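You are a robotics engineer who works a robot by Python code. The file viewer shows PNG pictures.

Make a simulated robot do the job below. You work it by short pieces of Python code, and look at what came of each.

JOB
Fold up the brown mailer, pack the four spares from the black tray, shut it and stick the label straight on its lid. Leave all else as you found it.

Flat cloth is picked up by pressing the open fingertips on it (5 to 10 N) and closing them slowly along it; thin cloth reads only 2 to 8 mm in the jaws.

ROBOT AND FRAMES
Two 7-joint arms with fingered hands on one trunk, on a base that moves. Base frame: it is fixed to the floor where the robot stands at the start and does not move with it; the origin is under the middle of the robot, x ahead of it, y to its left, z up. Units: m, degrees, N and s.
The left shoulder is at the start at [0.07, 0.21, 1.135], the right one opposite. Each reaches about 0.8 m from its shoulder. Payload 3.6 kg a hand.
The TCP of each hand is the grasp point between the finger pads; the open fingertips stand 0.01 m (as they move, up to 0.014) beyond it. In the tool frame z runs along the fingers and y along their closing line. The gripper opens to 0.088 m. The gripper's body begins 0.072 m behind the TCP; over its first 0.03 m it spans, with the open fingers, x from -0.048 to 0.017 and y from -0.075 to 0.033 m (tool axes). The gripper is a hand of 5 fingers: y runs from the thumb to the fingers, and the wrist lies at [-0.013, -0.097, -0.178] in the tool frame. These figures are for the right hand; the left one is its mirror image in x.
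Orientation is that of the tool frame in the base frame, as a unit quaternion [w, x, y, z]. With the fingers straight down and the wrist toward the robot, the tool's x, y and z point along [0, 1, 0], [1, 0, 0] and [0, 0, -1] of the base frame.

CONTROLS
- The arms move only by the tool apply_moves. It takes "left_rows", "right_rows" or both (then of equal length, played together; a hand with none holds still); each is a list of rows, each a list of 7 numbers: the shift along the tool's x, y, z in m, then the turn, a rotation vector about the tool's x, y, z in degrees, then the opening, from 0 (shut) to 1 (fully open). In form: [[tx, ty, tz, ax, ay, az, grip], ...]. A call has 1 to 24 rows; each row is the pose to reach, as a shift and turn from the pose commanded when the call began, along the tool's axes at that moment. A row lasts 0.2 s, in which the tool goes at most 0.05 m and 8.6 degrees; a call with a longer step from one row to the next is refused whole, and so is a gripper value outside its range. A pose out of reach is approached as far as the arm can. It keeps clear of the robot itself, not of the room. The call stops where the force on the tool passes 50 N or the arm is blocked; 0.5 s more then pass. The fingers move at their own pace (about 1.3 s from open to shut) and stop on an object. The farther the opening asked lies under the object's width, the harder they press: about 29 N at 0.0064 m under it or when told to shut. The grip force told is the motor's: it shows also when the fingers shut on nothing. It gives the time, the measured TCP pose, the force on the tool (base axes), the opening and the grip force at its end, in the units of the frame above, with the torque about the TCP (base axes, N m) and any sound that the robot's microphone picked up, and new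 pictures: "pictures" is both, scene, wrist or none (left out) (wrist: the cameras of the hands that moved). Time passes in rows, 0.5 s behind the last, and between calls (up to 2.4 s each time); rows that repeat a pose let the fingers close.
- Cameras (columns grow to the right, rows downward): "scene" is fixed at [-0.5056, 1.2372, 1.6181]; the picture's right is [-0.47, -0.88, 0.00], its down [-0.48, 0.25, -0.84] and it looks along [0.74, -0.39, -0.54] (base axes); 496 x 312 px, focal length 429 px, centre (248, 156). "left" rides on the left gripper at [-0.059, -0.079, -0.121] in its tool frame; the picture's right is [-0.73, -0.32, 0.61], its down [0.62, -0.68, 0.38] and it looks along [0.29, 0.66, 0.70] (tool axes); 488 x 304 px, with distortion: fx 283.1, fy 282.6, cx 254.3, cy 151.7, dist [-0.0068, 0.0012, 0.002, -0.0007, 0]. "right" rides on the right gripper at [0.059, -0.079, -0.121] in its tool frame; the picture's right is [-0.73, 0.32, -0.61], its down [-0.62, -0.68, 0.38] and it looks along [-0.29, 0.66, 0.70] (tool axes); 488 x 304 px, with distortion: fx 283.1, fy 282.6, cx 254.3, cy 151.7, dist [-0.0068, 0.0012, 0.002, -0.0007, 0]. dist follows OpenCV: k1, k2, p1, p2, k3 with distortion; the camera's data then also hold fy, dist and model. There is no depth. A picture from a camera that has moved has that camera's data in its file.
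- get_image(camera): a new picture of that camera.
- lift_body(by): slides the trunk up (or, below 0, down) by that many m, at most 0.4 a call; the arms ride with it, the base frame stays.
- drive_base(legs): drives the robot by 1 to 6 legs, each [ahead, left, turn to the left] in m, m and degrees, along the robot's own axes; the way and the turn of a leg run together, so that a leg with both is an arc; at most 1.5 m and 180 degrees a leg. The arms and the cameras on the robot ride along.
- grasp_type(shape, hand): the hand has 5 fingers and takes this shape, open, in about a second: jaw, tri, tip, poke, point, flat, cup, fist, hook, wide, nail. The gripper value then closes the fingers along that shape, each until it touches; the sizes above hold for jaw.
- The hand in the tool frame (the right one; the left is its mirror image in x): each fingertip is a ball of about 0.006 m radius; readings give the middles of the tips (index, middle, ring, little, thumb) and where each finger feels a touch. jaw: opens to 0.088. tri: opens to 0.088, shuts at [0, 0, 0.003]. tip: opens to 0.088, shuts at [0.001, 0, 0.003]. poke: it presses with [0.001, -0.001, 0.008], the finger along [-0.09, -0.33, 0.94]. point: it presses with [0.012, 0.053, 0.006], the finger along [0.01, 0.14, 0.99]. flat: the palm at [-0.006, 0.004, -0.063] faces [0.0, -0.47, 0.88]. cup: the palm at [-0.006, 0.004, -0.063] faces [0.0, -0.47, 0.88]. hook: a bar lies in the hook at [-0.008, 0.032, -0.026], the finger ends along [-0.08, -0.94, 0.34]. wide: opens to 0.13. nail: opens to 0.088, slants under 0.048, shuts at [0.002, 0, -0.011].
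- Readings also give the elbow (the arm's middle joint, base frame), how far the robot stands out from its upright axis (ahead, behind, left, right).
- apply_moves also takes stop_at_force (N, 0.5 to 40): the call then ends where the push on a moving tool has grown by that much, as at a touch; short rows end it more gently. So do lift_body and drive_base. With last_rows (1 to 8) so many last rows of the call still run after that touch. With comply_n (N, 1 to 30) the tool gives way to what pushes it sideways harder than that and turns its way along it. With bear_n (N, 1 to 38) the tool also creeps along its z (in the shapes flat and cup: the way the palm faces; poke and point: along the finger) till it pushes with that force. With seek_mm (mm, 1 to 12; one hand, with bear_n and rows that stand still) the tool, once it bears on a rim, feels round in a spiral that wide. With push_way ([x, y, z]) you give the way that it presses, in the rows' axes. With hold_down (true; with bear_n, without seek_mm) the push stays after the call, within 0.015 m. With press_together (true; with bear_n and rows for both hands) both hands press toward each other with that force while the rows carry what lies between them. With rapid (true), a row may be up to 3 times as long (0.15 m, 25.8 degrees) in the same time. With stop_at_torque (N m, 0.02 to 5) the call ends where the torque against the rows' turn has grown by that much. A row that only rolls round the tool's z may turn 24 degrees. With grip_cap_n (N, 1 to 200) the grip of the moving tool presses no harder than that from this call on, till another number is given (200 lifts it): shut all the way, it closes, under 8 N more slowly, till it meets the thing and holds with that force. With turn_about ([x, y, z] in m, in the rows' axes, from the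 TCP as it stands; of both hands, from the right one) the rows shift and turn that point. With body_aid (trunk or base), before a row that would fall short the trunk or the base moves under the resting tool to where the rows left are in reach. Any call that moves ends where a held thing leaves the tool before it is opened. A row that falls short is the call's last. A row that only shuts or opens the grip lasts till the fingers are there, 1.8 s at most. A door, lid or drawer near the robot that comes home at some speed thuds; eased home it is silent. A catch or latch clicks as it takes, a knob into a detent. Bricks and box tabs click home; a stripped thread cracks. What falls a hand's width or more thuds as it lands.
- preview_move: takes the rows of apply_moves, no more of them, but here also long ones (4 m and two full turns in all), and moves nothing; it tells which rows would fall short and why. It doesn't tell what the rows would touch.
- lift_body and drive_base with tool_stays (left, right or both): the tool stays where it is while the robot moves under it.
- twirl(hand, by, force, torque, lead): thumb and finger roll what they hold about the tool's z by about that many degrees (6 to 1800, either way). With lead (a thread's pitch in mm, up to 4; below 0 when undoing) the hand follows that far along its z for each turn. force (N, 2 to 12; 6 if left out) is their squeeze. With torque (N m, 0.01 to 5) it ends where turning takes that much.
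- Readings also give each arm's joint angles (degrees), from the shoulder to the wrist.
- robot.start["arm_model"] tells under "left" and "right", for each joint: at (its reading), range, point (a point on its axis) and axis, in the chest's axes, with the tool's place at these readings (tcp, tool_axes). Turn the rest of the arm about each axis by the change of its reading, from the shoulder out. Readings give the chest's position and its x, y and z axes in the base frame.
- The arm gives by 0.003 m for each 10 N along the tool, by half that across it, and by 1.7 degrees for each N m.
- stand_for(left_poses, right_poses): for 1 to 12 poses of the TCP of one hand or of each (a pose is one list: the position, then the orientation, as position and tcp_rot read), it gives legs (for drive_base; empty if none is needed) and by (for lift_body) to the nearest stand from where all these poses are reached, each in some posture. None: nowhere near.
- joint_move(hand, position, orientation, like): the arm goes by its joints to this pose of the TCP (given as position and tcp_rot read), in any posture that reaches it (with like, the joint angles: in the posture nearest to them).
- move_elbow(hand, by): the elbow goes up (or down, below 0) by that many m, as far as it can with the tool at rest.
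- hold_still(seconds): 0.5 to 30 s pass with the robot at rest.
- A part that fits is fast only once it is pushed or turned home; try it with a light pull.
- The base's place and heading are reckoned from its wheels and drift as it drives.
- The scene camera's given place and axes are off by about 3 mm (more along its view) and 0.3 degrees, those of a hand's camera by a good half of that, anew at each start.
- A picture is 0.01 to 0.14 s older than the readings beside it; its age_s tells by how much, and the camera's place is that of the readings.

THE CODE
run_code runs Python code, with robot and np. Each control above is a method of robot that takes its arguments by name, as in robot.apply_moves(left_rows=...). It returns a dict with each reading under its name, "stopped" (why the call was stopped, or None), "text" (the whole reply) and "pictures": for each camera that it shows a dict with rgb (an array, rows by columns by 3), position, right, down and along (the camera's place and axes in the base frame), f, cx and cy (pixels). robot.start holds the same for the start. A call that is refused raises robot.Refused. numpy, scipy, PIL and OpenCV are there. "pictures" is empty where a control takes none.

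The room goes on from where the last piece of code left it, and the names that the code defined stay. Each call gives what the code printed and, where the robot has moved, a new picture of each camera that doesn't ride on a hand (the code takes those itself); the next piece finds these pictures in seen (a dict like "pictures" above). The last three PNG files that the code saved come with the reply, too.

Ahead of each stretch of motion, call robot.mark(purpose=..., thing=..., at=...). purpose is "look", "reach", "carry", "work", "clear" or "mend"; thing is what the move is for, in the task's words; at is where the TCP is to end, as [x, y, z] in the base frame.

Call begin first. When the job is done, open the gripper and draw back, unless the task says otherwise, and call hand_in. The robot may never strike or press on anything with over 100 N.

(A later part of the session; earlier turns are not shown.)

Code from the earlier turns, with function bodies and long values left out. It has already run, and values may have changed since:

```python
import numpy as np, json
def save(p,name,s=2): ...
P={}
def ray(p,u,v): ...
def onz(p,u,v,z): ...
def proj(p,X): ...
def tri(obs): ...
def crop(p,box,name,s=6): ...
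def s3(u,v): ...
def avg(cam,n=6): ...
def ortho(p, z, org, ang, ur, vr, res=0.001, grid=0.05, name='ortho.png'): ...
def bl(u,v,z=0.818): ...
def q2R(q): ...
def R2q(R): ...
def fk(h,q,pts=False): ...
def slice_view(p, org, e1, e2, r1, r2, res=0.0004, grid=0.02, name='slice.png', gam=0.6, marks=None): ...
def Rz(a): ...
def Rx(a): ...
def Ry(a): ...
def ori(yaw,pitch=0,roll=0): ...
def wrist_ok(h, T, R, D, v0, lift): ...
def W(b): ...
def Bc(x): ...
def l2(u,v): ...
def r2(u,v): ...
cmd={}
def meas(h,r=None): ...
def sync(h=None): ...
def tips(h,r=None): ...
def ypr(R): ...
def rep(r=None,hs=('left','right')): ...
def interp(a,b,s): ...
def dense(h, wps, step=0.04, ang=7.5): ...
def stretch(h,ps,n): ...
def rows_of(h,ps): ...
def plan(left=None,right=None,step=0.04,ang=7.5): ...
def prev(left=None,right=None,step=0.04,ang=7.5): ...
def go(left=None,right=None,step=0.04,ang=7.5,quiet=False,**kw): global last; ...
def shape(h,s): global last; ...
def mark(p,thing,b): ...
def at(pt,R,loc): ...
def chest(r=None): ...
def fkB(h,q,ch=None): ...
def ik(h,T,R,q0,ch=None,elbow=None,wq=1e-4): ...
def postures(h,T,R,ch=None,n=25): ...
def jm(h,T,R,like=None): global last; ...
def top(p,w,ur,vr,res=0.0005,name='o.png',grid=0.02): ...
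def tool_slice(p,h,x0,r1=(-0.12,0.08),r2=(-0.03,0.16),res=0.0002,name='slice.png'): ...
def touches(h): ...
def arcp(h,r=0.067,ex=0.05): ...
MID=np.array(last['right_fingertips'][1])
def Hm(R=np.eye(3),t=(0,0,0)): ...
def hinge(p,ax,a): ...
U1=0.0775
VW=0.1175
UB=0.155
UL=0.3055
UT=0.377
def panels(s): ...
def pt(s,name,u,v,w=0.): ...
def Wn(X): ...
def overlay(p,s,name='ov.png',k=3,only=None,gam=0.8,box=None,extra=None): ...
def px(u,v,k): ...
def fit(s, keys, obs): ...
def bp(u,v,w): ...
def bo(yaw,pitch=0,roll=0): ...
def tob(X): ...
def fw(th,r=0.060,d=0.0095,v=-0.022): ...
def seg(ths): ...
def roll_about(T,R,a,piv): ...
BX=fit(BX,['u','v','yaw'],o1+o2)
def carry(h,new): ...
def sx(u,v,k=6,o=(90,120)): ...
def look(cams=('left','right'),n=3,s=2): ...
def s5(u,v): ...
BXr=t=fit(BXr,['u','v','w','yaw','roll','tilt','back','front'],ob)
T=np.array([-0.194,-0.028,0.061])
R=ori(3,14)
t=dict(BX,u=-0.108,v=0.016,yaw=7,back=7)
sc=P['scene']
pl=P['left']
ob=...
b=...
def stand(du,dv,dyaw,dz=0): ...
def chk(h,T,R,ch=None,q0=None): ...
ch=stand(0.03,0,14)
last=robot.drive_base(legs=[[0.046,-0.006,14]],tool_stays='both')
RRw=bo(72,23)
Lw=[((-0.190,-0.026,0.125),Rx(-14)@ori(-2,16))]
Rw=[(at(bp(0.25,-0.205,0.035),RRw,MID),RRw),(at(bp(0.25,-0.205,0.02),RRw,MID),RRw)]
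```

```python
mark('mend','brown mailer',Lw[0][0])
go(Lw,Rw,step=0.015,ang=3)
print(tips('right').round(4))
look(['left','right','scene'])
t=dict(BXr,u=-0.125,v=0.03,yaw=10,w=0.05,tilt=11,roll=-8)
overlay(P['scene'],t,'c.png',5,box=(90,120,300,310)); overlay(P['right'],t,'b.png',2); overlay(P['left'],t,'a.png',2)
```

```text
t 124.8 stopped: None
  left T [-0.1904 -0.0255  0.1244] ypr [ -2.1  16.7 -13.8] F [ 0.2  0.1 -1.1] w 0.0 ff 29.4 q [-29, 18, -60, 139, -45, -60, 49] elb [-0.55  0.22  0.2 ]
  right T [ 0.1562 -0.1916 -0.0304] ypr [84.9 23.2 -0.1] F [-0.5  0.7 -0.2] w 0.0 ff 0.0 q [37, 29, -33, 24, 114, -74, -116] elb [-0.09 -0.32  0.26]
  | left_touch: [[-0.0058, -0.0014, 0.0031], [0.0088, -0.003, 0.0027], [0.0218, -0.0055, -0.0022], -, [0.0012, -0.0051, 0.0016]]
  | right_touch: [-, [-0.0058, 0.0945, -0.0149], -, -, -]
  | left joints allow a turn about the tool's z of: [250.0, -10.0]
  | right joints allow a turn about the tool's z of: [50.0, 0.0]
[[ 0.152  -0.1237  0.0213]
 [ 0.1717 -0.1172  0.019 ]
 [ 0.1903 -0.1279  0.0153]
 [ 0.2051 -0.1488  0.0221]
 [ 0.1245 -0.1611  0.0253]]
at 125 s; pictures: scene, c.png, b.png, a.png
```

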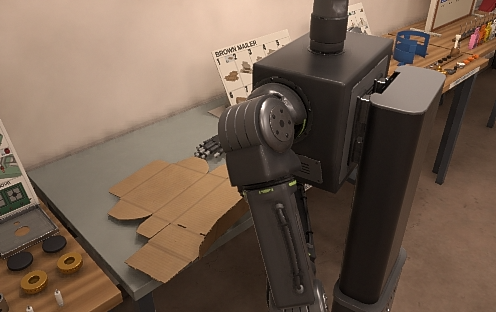

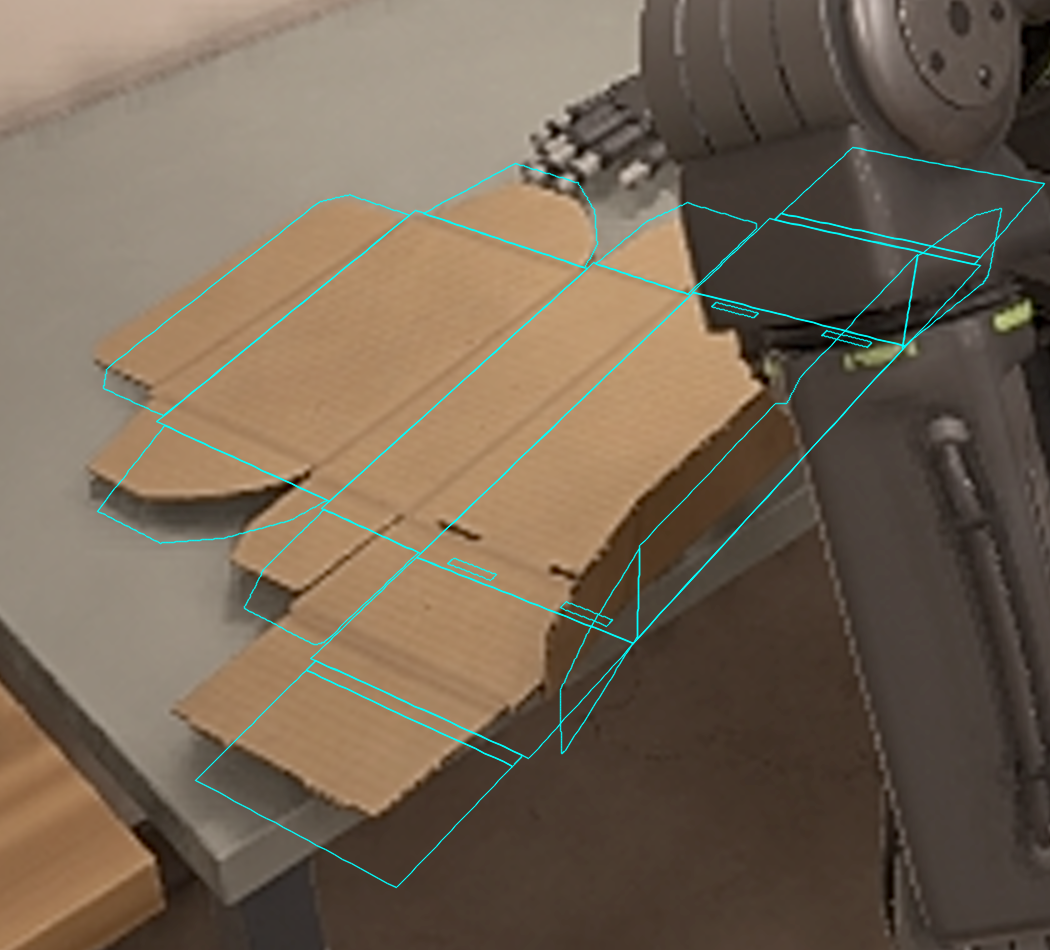

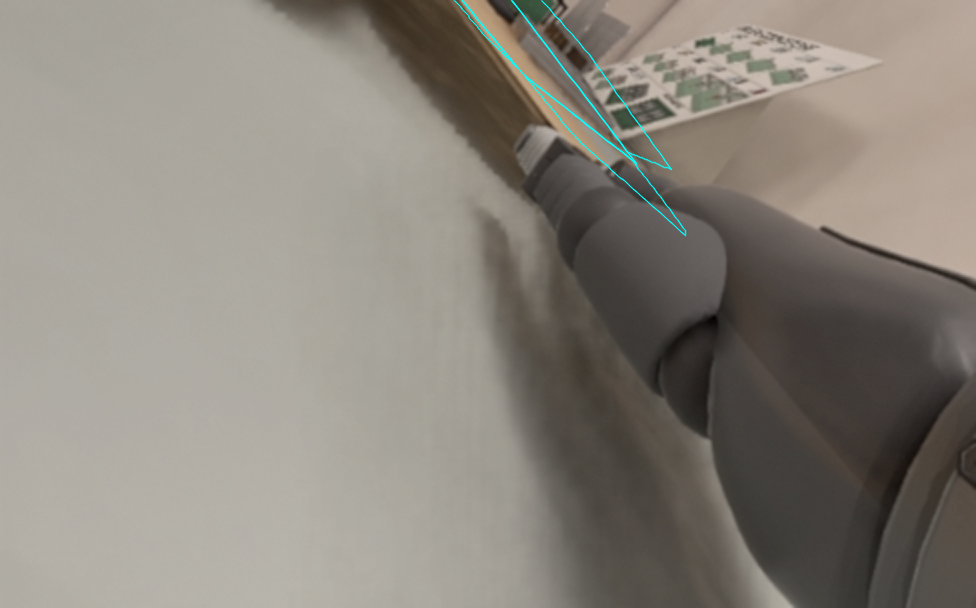

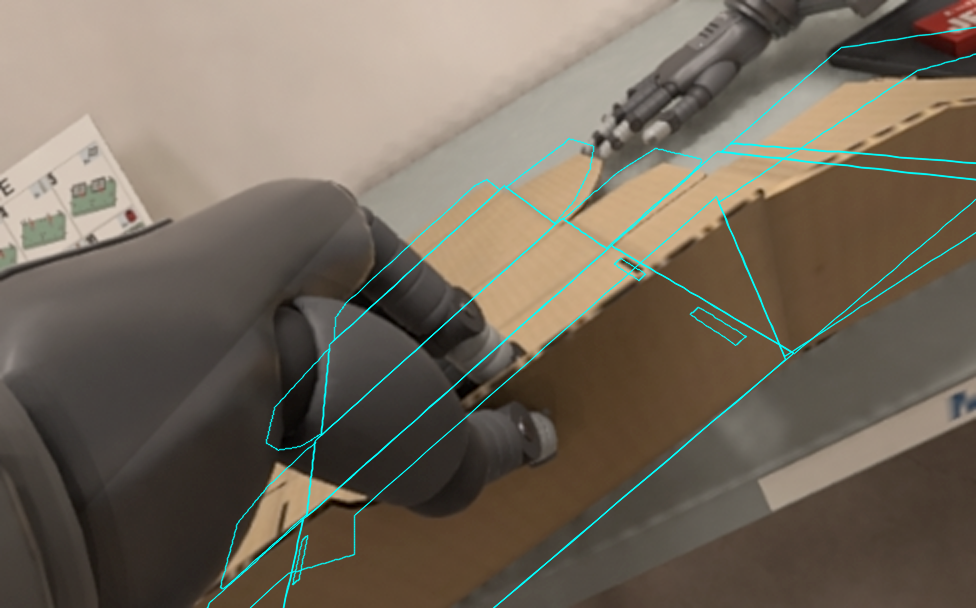

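```python
sc=P['scene'];pl=P['left'];pr=P['right']
ob=[(sc,s5(94,361),'tuck',(UT-0.007,0.104)),(sc,s5(152,388),'lid',(UL,0.108)),(sc,s5(88,468),'wL',(0.277,0.1795)),(sc,s5(147,497),'wL',(0.221,0.1795)),(sc,s5(312,470),'lid',(UB,0.114)),(sc,s5(424,217),'lid',(UL,-0.108)),(sc,s5(520,183),'wR',(0.277,-0.1795)),
(sc,s5(404,516),'base',(0.079,0.119)),(sc,s5(438,522),'base',(0.057,0.115)),(sc,s5(480,538),'base',(0.025,0.115)),(sc,s5(172,711),'iL',(0.072,0.2815)),(sc,s5(377,815),'iL',(-0.072,0.2815)),(sc,s5(230,560),'ebL',(0.138,0.191)),
(pl,px(603,160,2),'wR',(0.221,-0.1795)),(pl,px(617,241,2),'base',(0.079,-0.118)),(pl,px(622,260,2),'base',(0.057,-0.115)),(pl,px(567,220,2),'lid',(UB,-0.114)),(pl,px(848,83,2),'iR',(0.072,-0.2815)),(pl,px(795,352,2),'front',(-U1,-VW,-0.003)),(pl,px(662,163,2),'ebR',(0.138,-0.191))]
BXr=t=fit(t,['u','v','w','yaw','roll','tilt','back','lid'],ob)
overlay(pr,t,'b.png',2); overlay(P['left'],t,'a.png',2)
for n,q in (('wR',(0.19,-0.16)),('wR',(0.221,-0.1795)),('wR',(0.277,-0.1795)),('ebR',(0.138,-0.191)),('ebR',(0.083,-0.191)),('iR',(0.072,-0.28)),('iR',(-0.072,-0.28)),('tuck',(UT,-0.1)),('tuck',(UT,0.1)),('iL',(0.072,0.28)),('iL',(-0.072,0.28))): print(n,q,pt(t,n,*q).round(3))
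```

```text
{'u': -0.1137, 'v': 0.0259, 'w': 0.0551, 'yaw': 9.3919, 'roll': -1.6454, 'tilt': 10.9354, 'back': 3.5605, 'lid': -0.4876} res [-0.9  0.1 -0.3  0.9 -1.3  0.8 -0.6  0.8  0.2 -0.2 -2.8  0.8 -1.  -0.6
 -0.3 -0.1 -0.3 -0.  -0.1 -0.1 -0.6 -0.  -1.  -0.8 -0.9 -0.2  0.9 -1.2
 -1.7  2.6  1.1 -1.1 -0.6  1.   0.5 -0.9  1.  -0.1  1.8 -1.1]
wR (0.19, -0.16) [ 0.098 -0.102  0.033]
wR (0.221, -0.1795) [ 0.131 -0.116  0.03 ]
wR (0.277, -0.1795) [ 0.186 -0.108  0.022]
ebR (0.138, -0.191) [ 0.052 -0.141  0.041]
ebR (0.083, -0.191) [-0.002 -0.15   0.048]
iR (0.072, -0.28) [ 0.002 -0.239  0.052]
iR (-0.072, -0.28) [-0.138 -0.261  0.08 ]
tuck (0.377, -0.1) [ 0.271 -0.013  0.006]
tuck (0.377, 0.1) [0.238 0.184 0.   ]
iL (0.072, 0.28) [-0.09   0.313  0.036]
iL (-0.072, 0.28) [-0.229  0.291  0.064]
at 125 s; pictures: b.png, a.png
```

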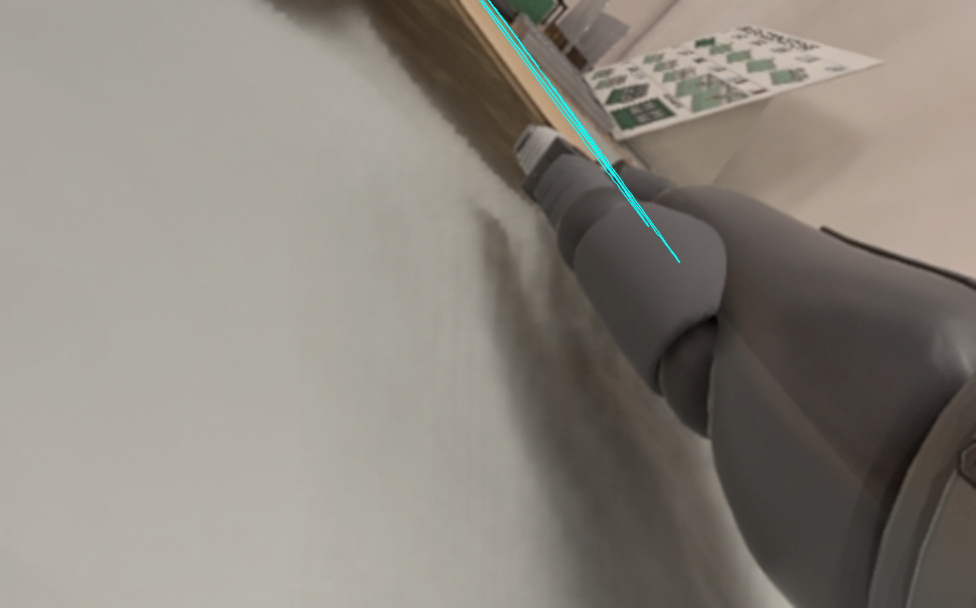

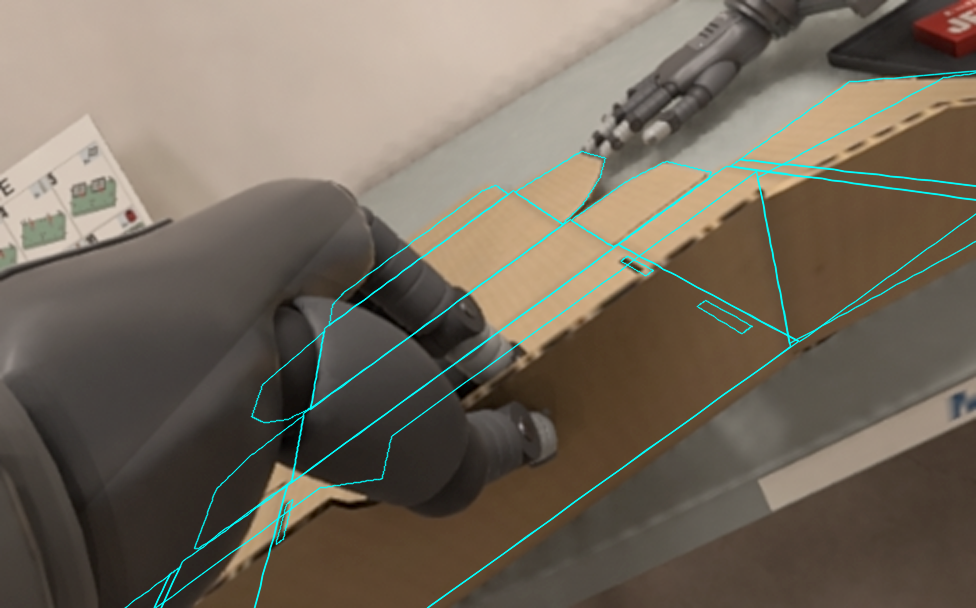

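```python
Ra=ori(82,23,3); Rb=ori(78,31,2)
Rw=[(at((0.16,-0.130,0.0095),Ra,MID),Ra),(at((0.157,-0.087,0.0095),Ra,MID),Ra),(at((0.157,-0.080,0.042),Rb,MID),Rb)]
Lw=[(cmd['left'][0]+[0,0,0.012],None)]*3
prev(Lw,Rw,step=0.012)
mark('mend','lid of the brown mailer',Rw[-1][0])
go(Lw[:1],Rw[:1],step=0.012,quiet=True)
go(right=Rw[1:],step=0.012,ang=3)
print(tips('right').round(4))
look(['left','right','scene'])
```

```text
10 rows; left hand would fall short: row 3, 4, 5, 6, 7, 8, 9, 10 (row 3: the arm would meet the robot's body; short by 0.005 m and 0.0 degrees; the last pose is in reach with the trunk moved by 0.05 m; with body_aid the robot looks for a place from which the rows are in reach)
left fingertips at the last pose, as now bent (base frame): [[0.277, 0.803, 0.955], [0.273, 0.815, 0.951], [0.267, 0.828, 0.953], [0.26, 0.841, 0.958], [0.267, 0.804, 0.952]]
right fingertips at the last pose, as now bent (base frame): [[0.603, 0.843, 0.862], [0.621, 0.853, 0.862], [0.641, 0.846, 0.857], [0.661, 0.827, 0.86], [0.582, 0.801, 0.863]]
t 128.3 stopped: None
  left T [-0.1916 -0.0245  0.1308] ypr [ -2.2  16.8 -14.1] F [-0.5  0.4  0. ] w 0.0 ff 29.2 q [-29, 18, -60, 140, -44, -60, 48] elb [-0.54  0.22  0.2 ]
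  right T [ 0.1322 -0.1448 -0.0164] ypr [78.3 31.   2. ] F [ 1.2 -0.1 -0.3] w 0.0 ff 0.1 q [22, 33, -29, 50, 121, -61, -106] elb [-0.14 -0.35  0.23]
  | left_touch: [[-0.0048, -0.0006, 0.0032], [0.0106, -0.0031, 0.0028], [0.0217, -0.0031, -0.0016], [0.0348, -0.0049, -0.0107], [0.0013, -0.0054, 0.0024]]
  | right_touch: [-, [-0.0081, 0.0658, -0.0485], -, -, -]
  | right joints allow a turn about the tool's z of: [50.0, -30.0]
[[ 0.1365 -0.0847  0.0443]
 [ 0.1577 -0.0812  0.0396]
 [ 0.1729 -0.0925  0.038 ]
 [ 0.1862 -0.1157  0.0403]
 [ 0.1048 -0.119   0.0437]]
at 128 s; pictures: scene, left.png, right.png, scene.png
```

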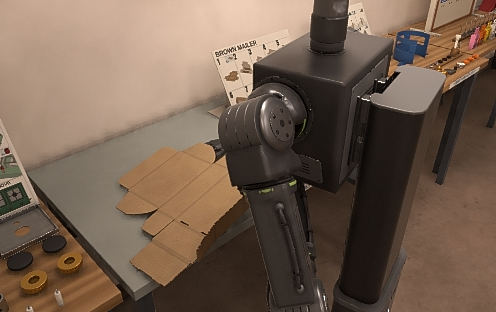

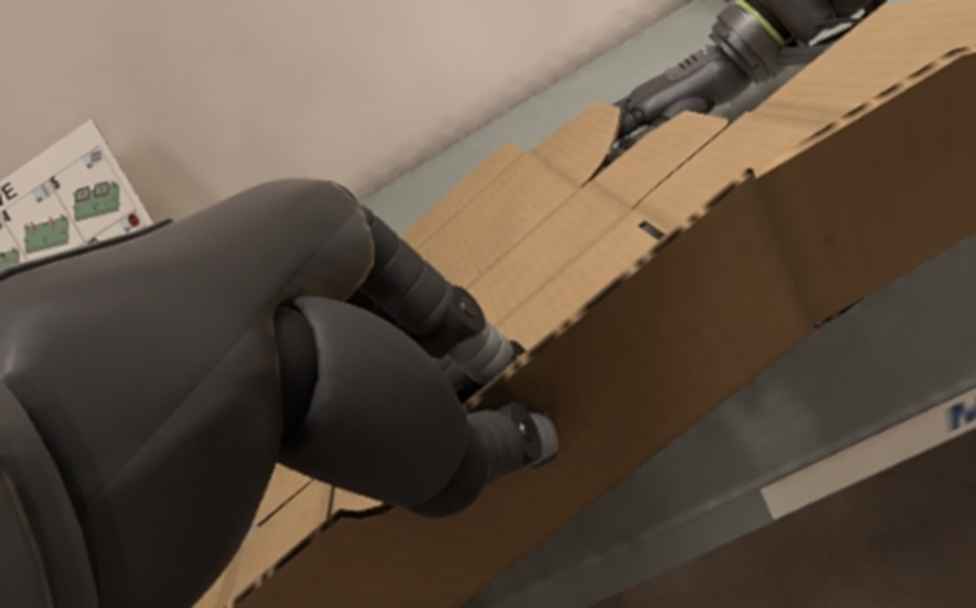

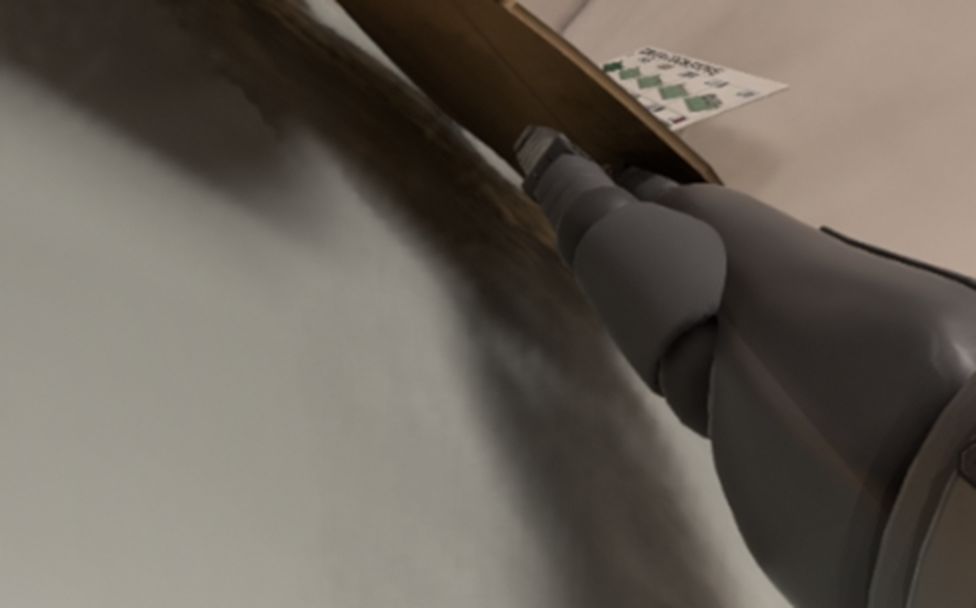

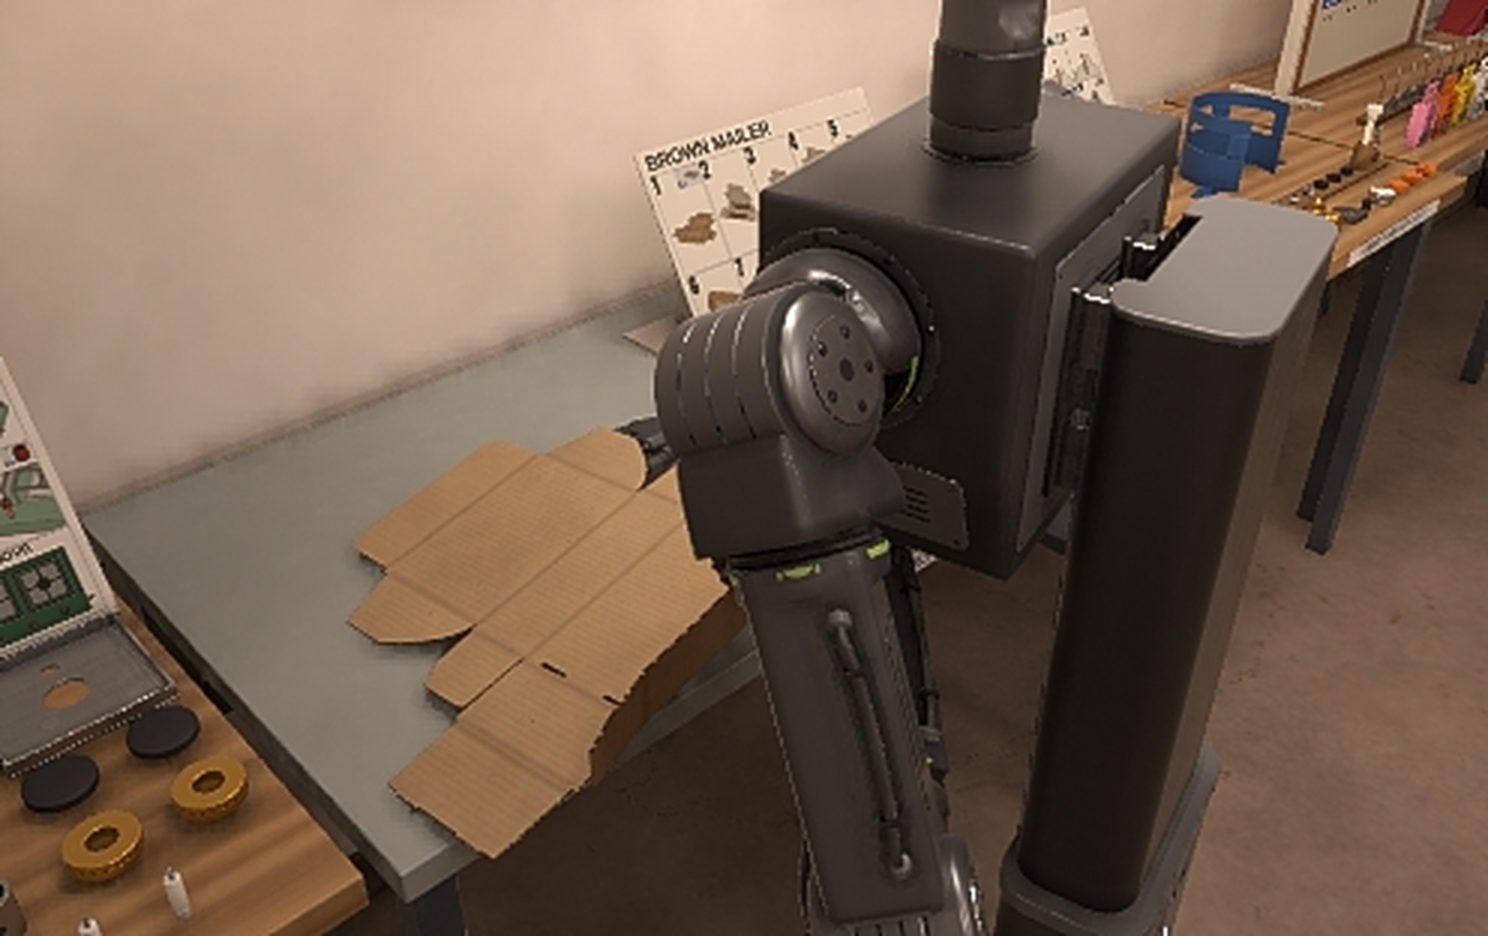

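```python
Rb=ori(76,30,2)
Lw=[((-0.192,-0.030,0.064),Rx(-8)@ori(-5,15))]
Rw=[(at((0.152,-0.098,0.034),Rb,MID),Rb)]
mark('carry','brown mailer',Lw[0][0])
go(Lw,Rw,step=0.01,ang=3)
look(['left','right','scene'])
t=dict(BX,u=-0.11,v=0.015,yaw=5,back=10)
overlay(P['scene'],t,'c.png',5,box=(90,120,300,310)); overlay(P['left'],t,'a.png',2); save(P['right'],'b.png')
```

```text
t 130.4 stopped: None
  left T [-0.1928 -0.0287  0.0636] ypr [-4.8 15.6 -8.1] F [-0.7  0.6  0.5] w 0.0 ff 28.8 q [-28, 19, -59, 128, -47, -54, 52] elb [-0.54  0.22  0.19]
  right T [ 0.1241 -0.1635 -0.0244] ypr [76.1 30.2  2.1] F [-0.1 -0.6  0.3] w 0.0 ff 0.0 q [19, 34, -27, 52, 122, -60, -106] elb [-0.15 -0.36  0.23]
  | left_touch: [[-0.0047, -0.0025, 0.003], [0.0067, -0.0027, 0.0035], [0.0237, -0.0043, -0.0008], [0.0345, -0.0054, -0.0106], [0.0, -0.0053, 0.0023]]
  | right_touch: [[0.0103, 0.0362, -0.0658], -, -, -, -]
  | left joints allow a turn about the tool's z of: [250.0, -20.0]
  | right joints allow a turn about the tool's z of: [50.0, -30.0]
at 130 s; pictures: scene, c.png, a.png, b.png
```

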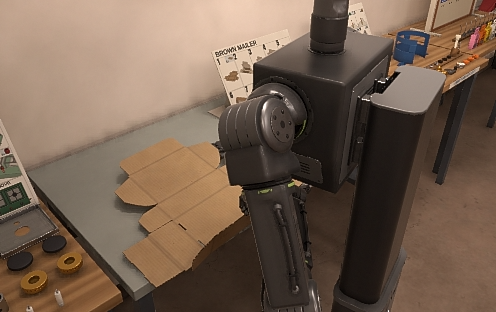

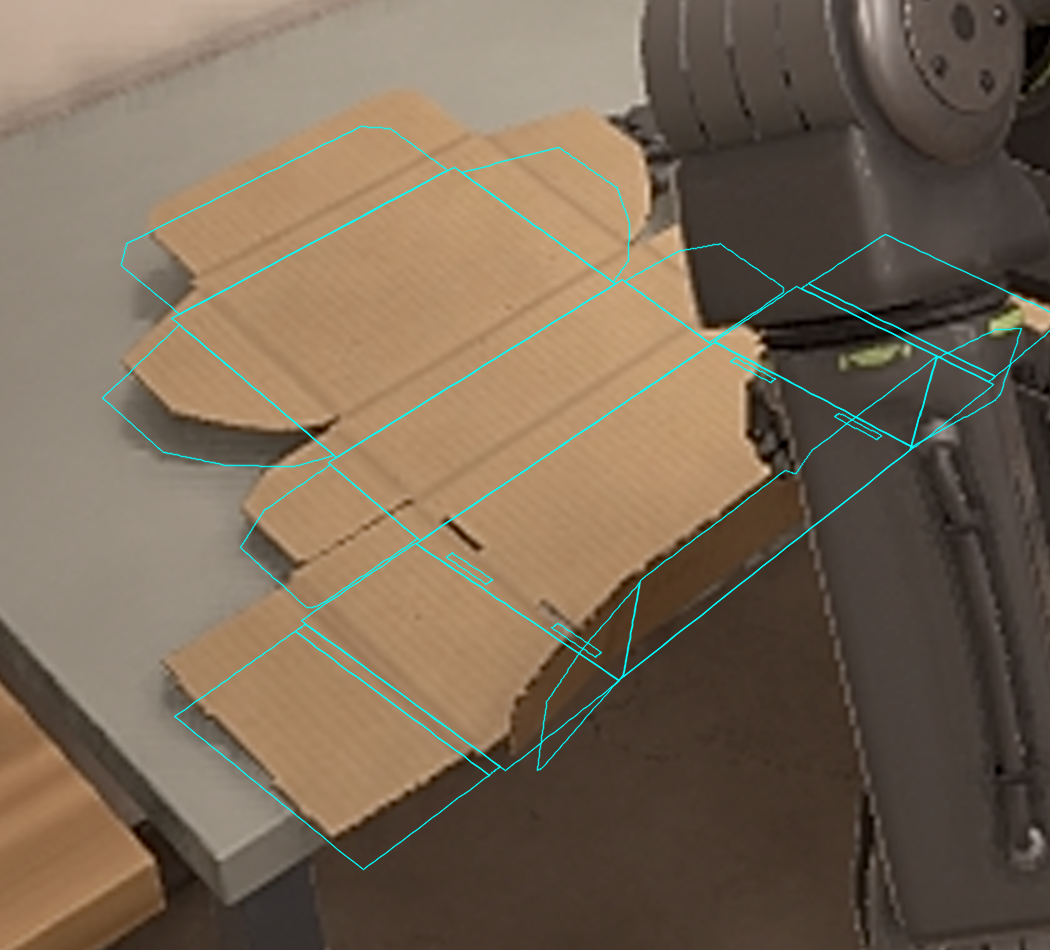

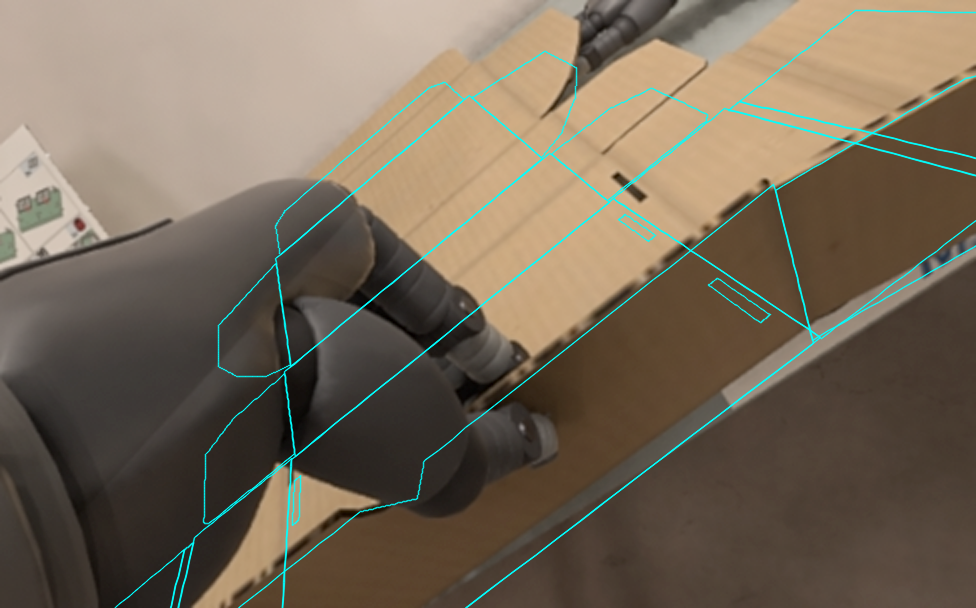

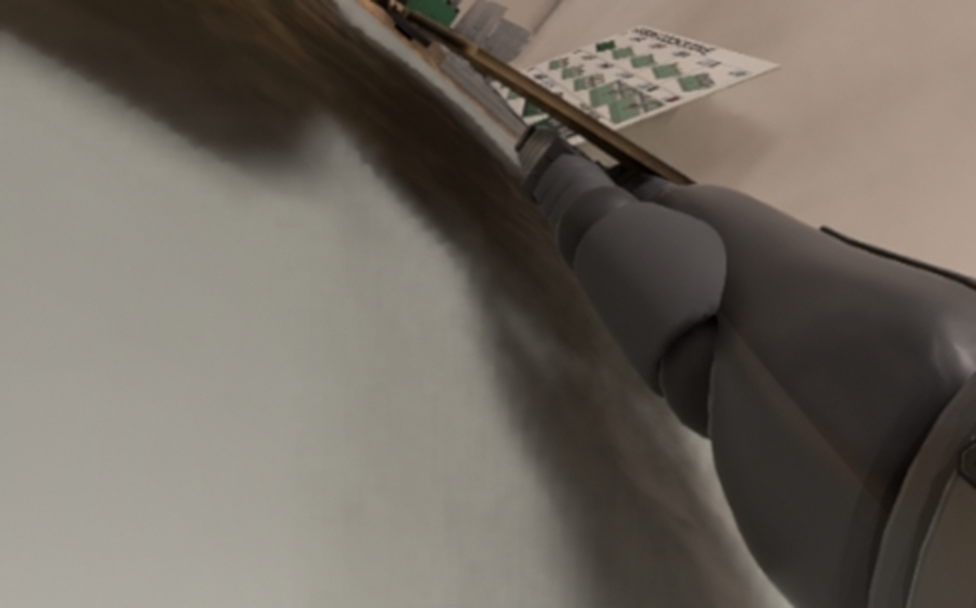

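```python
sc=P['scene'];pl=P['left']
ob=[(sc,s5(149,220),'tuck',(UT-0.007,0.104)),(sc,s5(196,280),'lid',(UL,0.108)),(sc,s5(122,360),'wL',(0.277,0.1795)),(sc,s5(170,411),'wL',(0.221,0.1795)),(sc,s5(340,415),'lid',(UB,0.114)),(sc,s5(478,135),'lid',(UL,-0.108)),(sc,s5(590,108),'wR',(0.277,-0.1795)),
(sc,s5(414,500),'base',(0.079,0.119)),(sc,s5(444,518),'base',(0.057,0.115)),(sc,s5(481,549),'base',(0.025,0.115)),(sc,s5(162,662),'iL',(0.072,0.2815)),(sc,s5(331,835),'iL',(-0.072,0.2815)),(sc,s5(243,507),'ebL',(0.138,0.191)),
(pl,px(578,20,2),'wR',(0.221,-0.1795)),(pl,px(604,151,2),'base',(0.079,-0.118)),(pl,px(615,174,2),'base',(0.057,-0.115)),(pl,px(645,198,2),'base',(0.025,-0.115)),(pl,px(542,117,2),'lid',(UB,-0.114)),(pl,px(813,322,2),'front',(-U1,-VW,-0.003)),(pl,px(657,40,2),'ebR',(0.138,-0.191))]
BXr=t=fit(dict(t,w=0.01),['u','v','w','yaw','roll','tilt','back','lid'],ob)
overlay(P['left'],t,'a.png',2)
for n,q in (('wR',(0.221,-0.1795)),('wR',(0.277,-0.1795)),('ebR',(0.138,-0.191)),('iR',(0.072,-0.28)),('iR',(-0.072,-0.28)),('tuck',(UT,-0.1)),('tuck',(UT,0.1)),('iL',(0.072,0.28)),('iL',(-0.072,0.28))): print(n,q,pt(t,n,*q).round(3))
```

```text
{'u': -0.109, 'v': 0.0114, 'w': 0.0199, 'yaw': 1.2709, 'roll': -2.1433, 'tilt': -2.6241, 'back': 5.0034, 'lid': 1.0887} res [-1.5 -0.2 -0.  -0.8 -1.  -0.7  0.4 -0.2 -0.3  0.9 -0.1 -0.7 -0.4  0.3
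  0.2 -0.2  0.4 -0.5  0.5 -0.6  0.2  1.5  0.6  0.7 -0.5 -0.4  2.2  1.2
 -1.1  2.3 -0.3 -0.5 -0.5 -0.7  1.  -0.9  0.1  0.1 -0.1 -1.4]
wR (0.221, -0.1795) [ 0.114 -0.162  0.053]
wR (0.277, -0.1795) [ 0.17  -0.161  0.062]
ebR (0.138, -0.191) [ 0.033 -0.176  0.042]
iR (0.072, -0.28) [-0.031 -0.267  0.037]
iR (-0.072, -0.28) [-0.175 -0.27   0.03 ]
tuck (0.377, -0.1) [ 0.267 -0.078  0.074]
tuck (0.377, 0.1) [0.262 0.121 0.067]
iL (0.072, 0.28) [-0.043  0.293  0.016]
iL (-0.072, 0.28) [-0.187  0.289  0.009]
at 130 s; pictures: a.png
```

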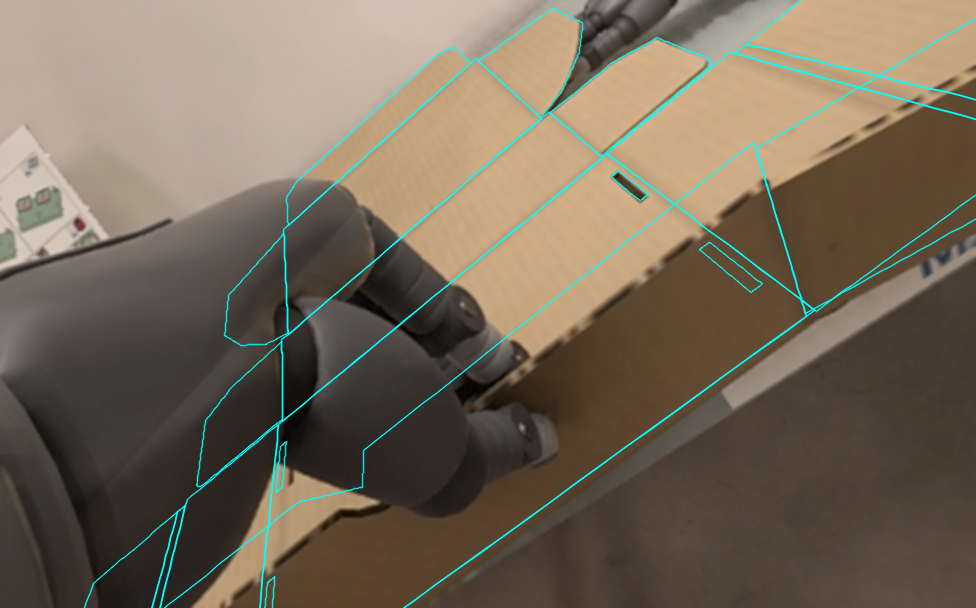

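```python
T=np.array([-0.190,-0.030,0.054]); R=Rx(-3)@ori(-3,15)
go(left=[(T,R),(T,R,0.4)],step=0.006,quiet=True)
BX.update(u=-0.106,v=0.012,yaw=1.3,back=12)
RL=bo(-62,0); TH_=bp(-0.012,0.0,0.013)
mark('reach','base of the brown mailer',TH_)
Lw=[(T+[-0.008,0,0.048],R,0.45),(bp(-0.04,-0.01,0.105),bo(-35,6)),(TH_+[0,0,0.07],RL),(TH_+[0,0,0.022],RL,None,0.03)]
prev(Lw); go(Lw)
look(['left','scene']); overlay(P['scene'],BX,'c.png',5,box=(90,120,300,310)); overlay(P['left'],BX,'a.png',2)
```

```text
13 rows; every row is in reach
left fingertips at the last pose, as now bent (base frame): [[0.343, 0.844, 0.85], [0.353, 0.856, 0.851], [0.363, 0.864, 0.854], [0.373, 0.873, 0.864], [0.312, 0.882, 0.852]]
t 135.8 stopped: None
  left T [-0.1197  0.0151  0.035 ] ypr [-60.7  -0.    0. ] F [ 0.2 -0.2 -0.7] w 0.0389 ff 0.1 q [12, 29, -58, 119, 33, -63, -12] elb [-0.36  0.32  0.19]
  right T [ 0.1243 -0.1633 -0.0244] ypr [76.1 30.2  2.1] F [-0.7  0.6 -0.6] w 0.0807 ff 0.0 q [19, 35, -27, 53, 122, -60, -106] elb [-0.16 -0.36  0.23]
  | right_touch: [[0.0112, 0.0445, -0.0606], -, -, -, -]
  | left joints allow a turn about the tool's z of: [220.0, -90.0]
at 136 s; pictures: scene, scene.png, c.png, a.png
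```

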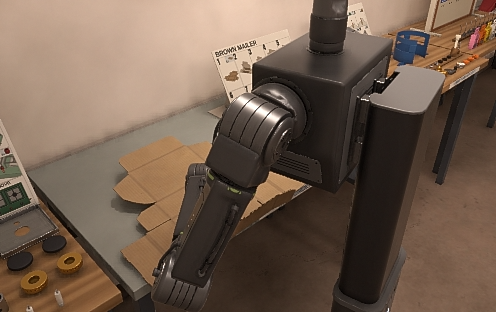

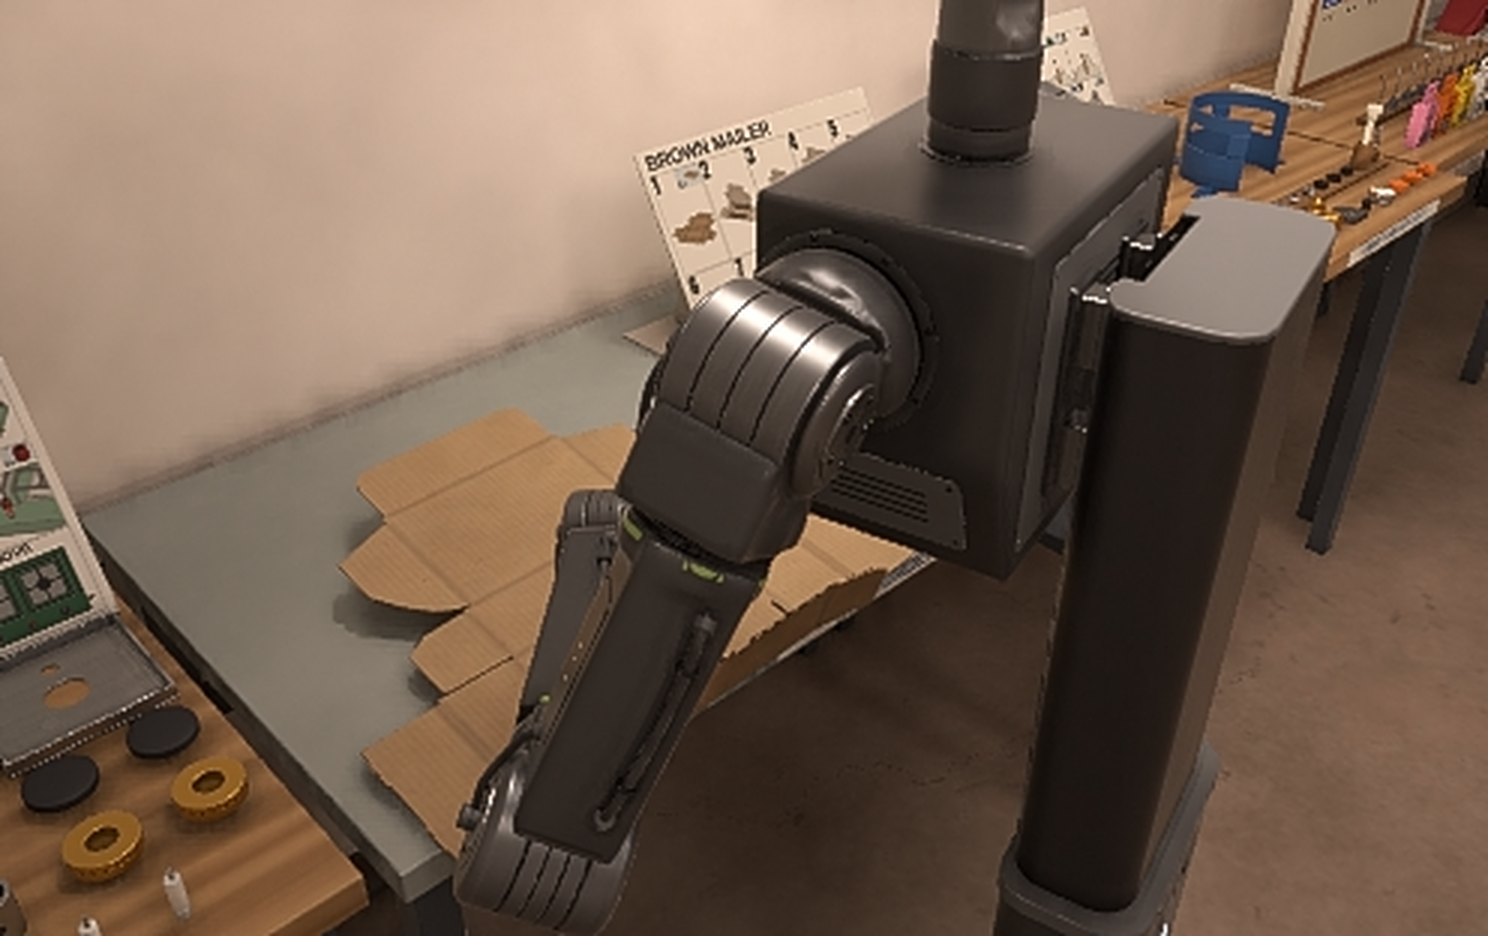

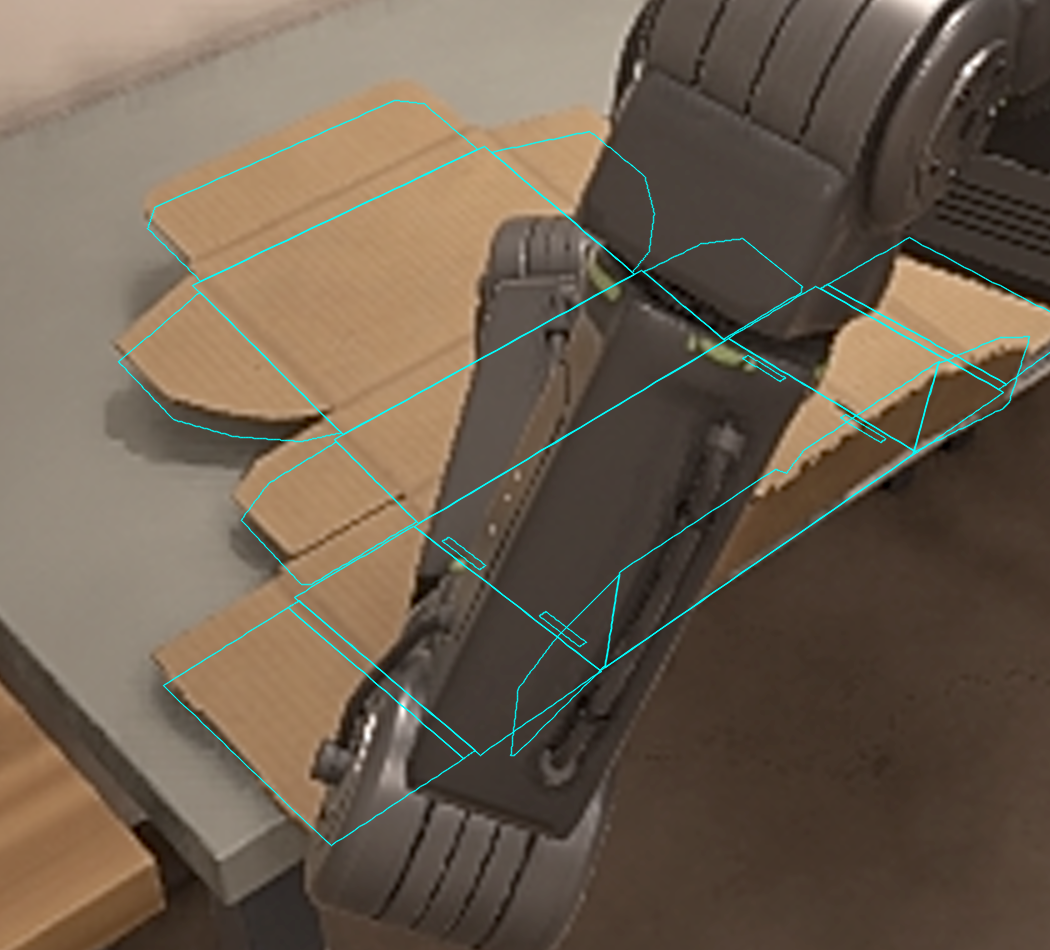

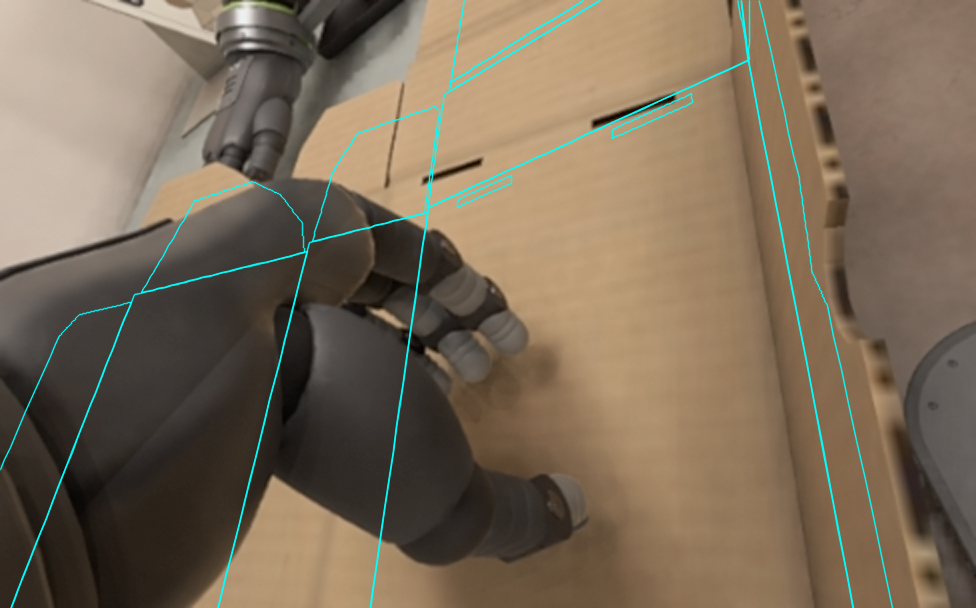

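```python
mark('work','base of the brown mailer',TH_)
go(left=[(TH_+[0,0,0.001],RL,None,0.008)],quiet=True)
go(left=[(TH_+[0,0,0.001],RL)]*5,bear_n=22,hold_down=True)
look(['left','right','scene']); overlay(P['scene'],BX,'c.png',5,box=(90,120,300,310)); overlay(P['left'],BX,'a.png',2); overlay(P['right'],BX,'b.png',2)
```

```text
t 138.6 stopped: None
  left T [-0.1198  0.0134  0.0135] ypr [-60.5   0.2   0.3] F [ 1.7  1.5 21.8] w 0.0402 ff 0.1 q [11, 28, -59, 114, 32, -59, -14] elb [-0.36  0.32  0.19]
  right T [ 0.1237 -0.1632 -0.0246] ypr [76.1 30.2  2. ] F [ 0.3 -0.7 -2. ] w 0.0807 ff 0.0 q [19, 34, -27, 52, 122, -60, -106] elb [-0.15 -0.36  0.23]
  | left_mean force: [1.2, 1.85, 16.37]
  | left_still pressing with: 22
  | left_touch: [[-0.0074, 0.0275, 0.0095], [0.0065, 0.0245, 0.0106], -, -, [-0.003, -0.0296, 0.0102]]
  | right_mean force: [0.1, -0.59, -2.53]
  | right_touch: [[0.0131, 0.0597, -0.0517], -, -, -, -]
  | left joints allow a turn about the tool's z of: [220.0, -90.0]
at 139 s; pictures: scene, c.png, a.png, b.png
```

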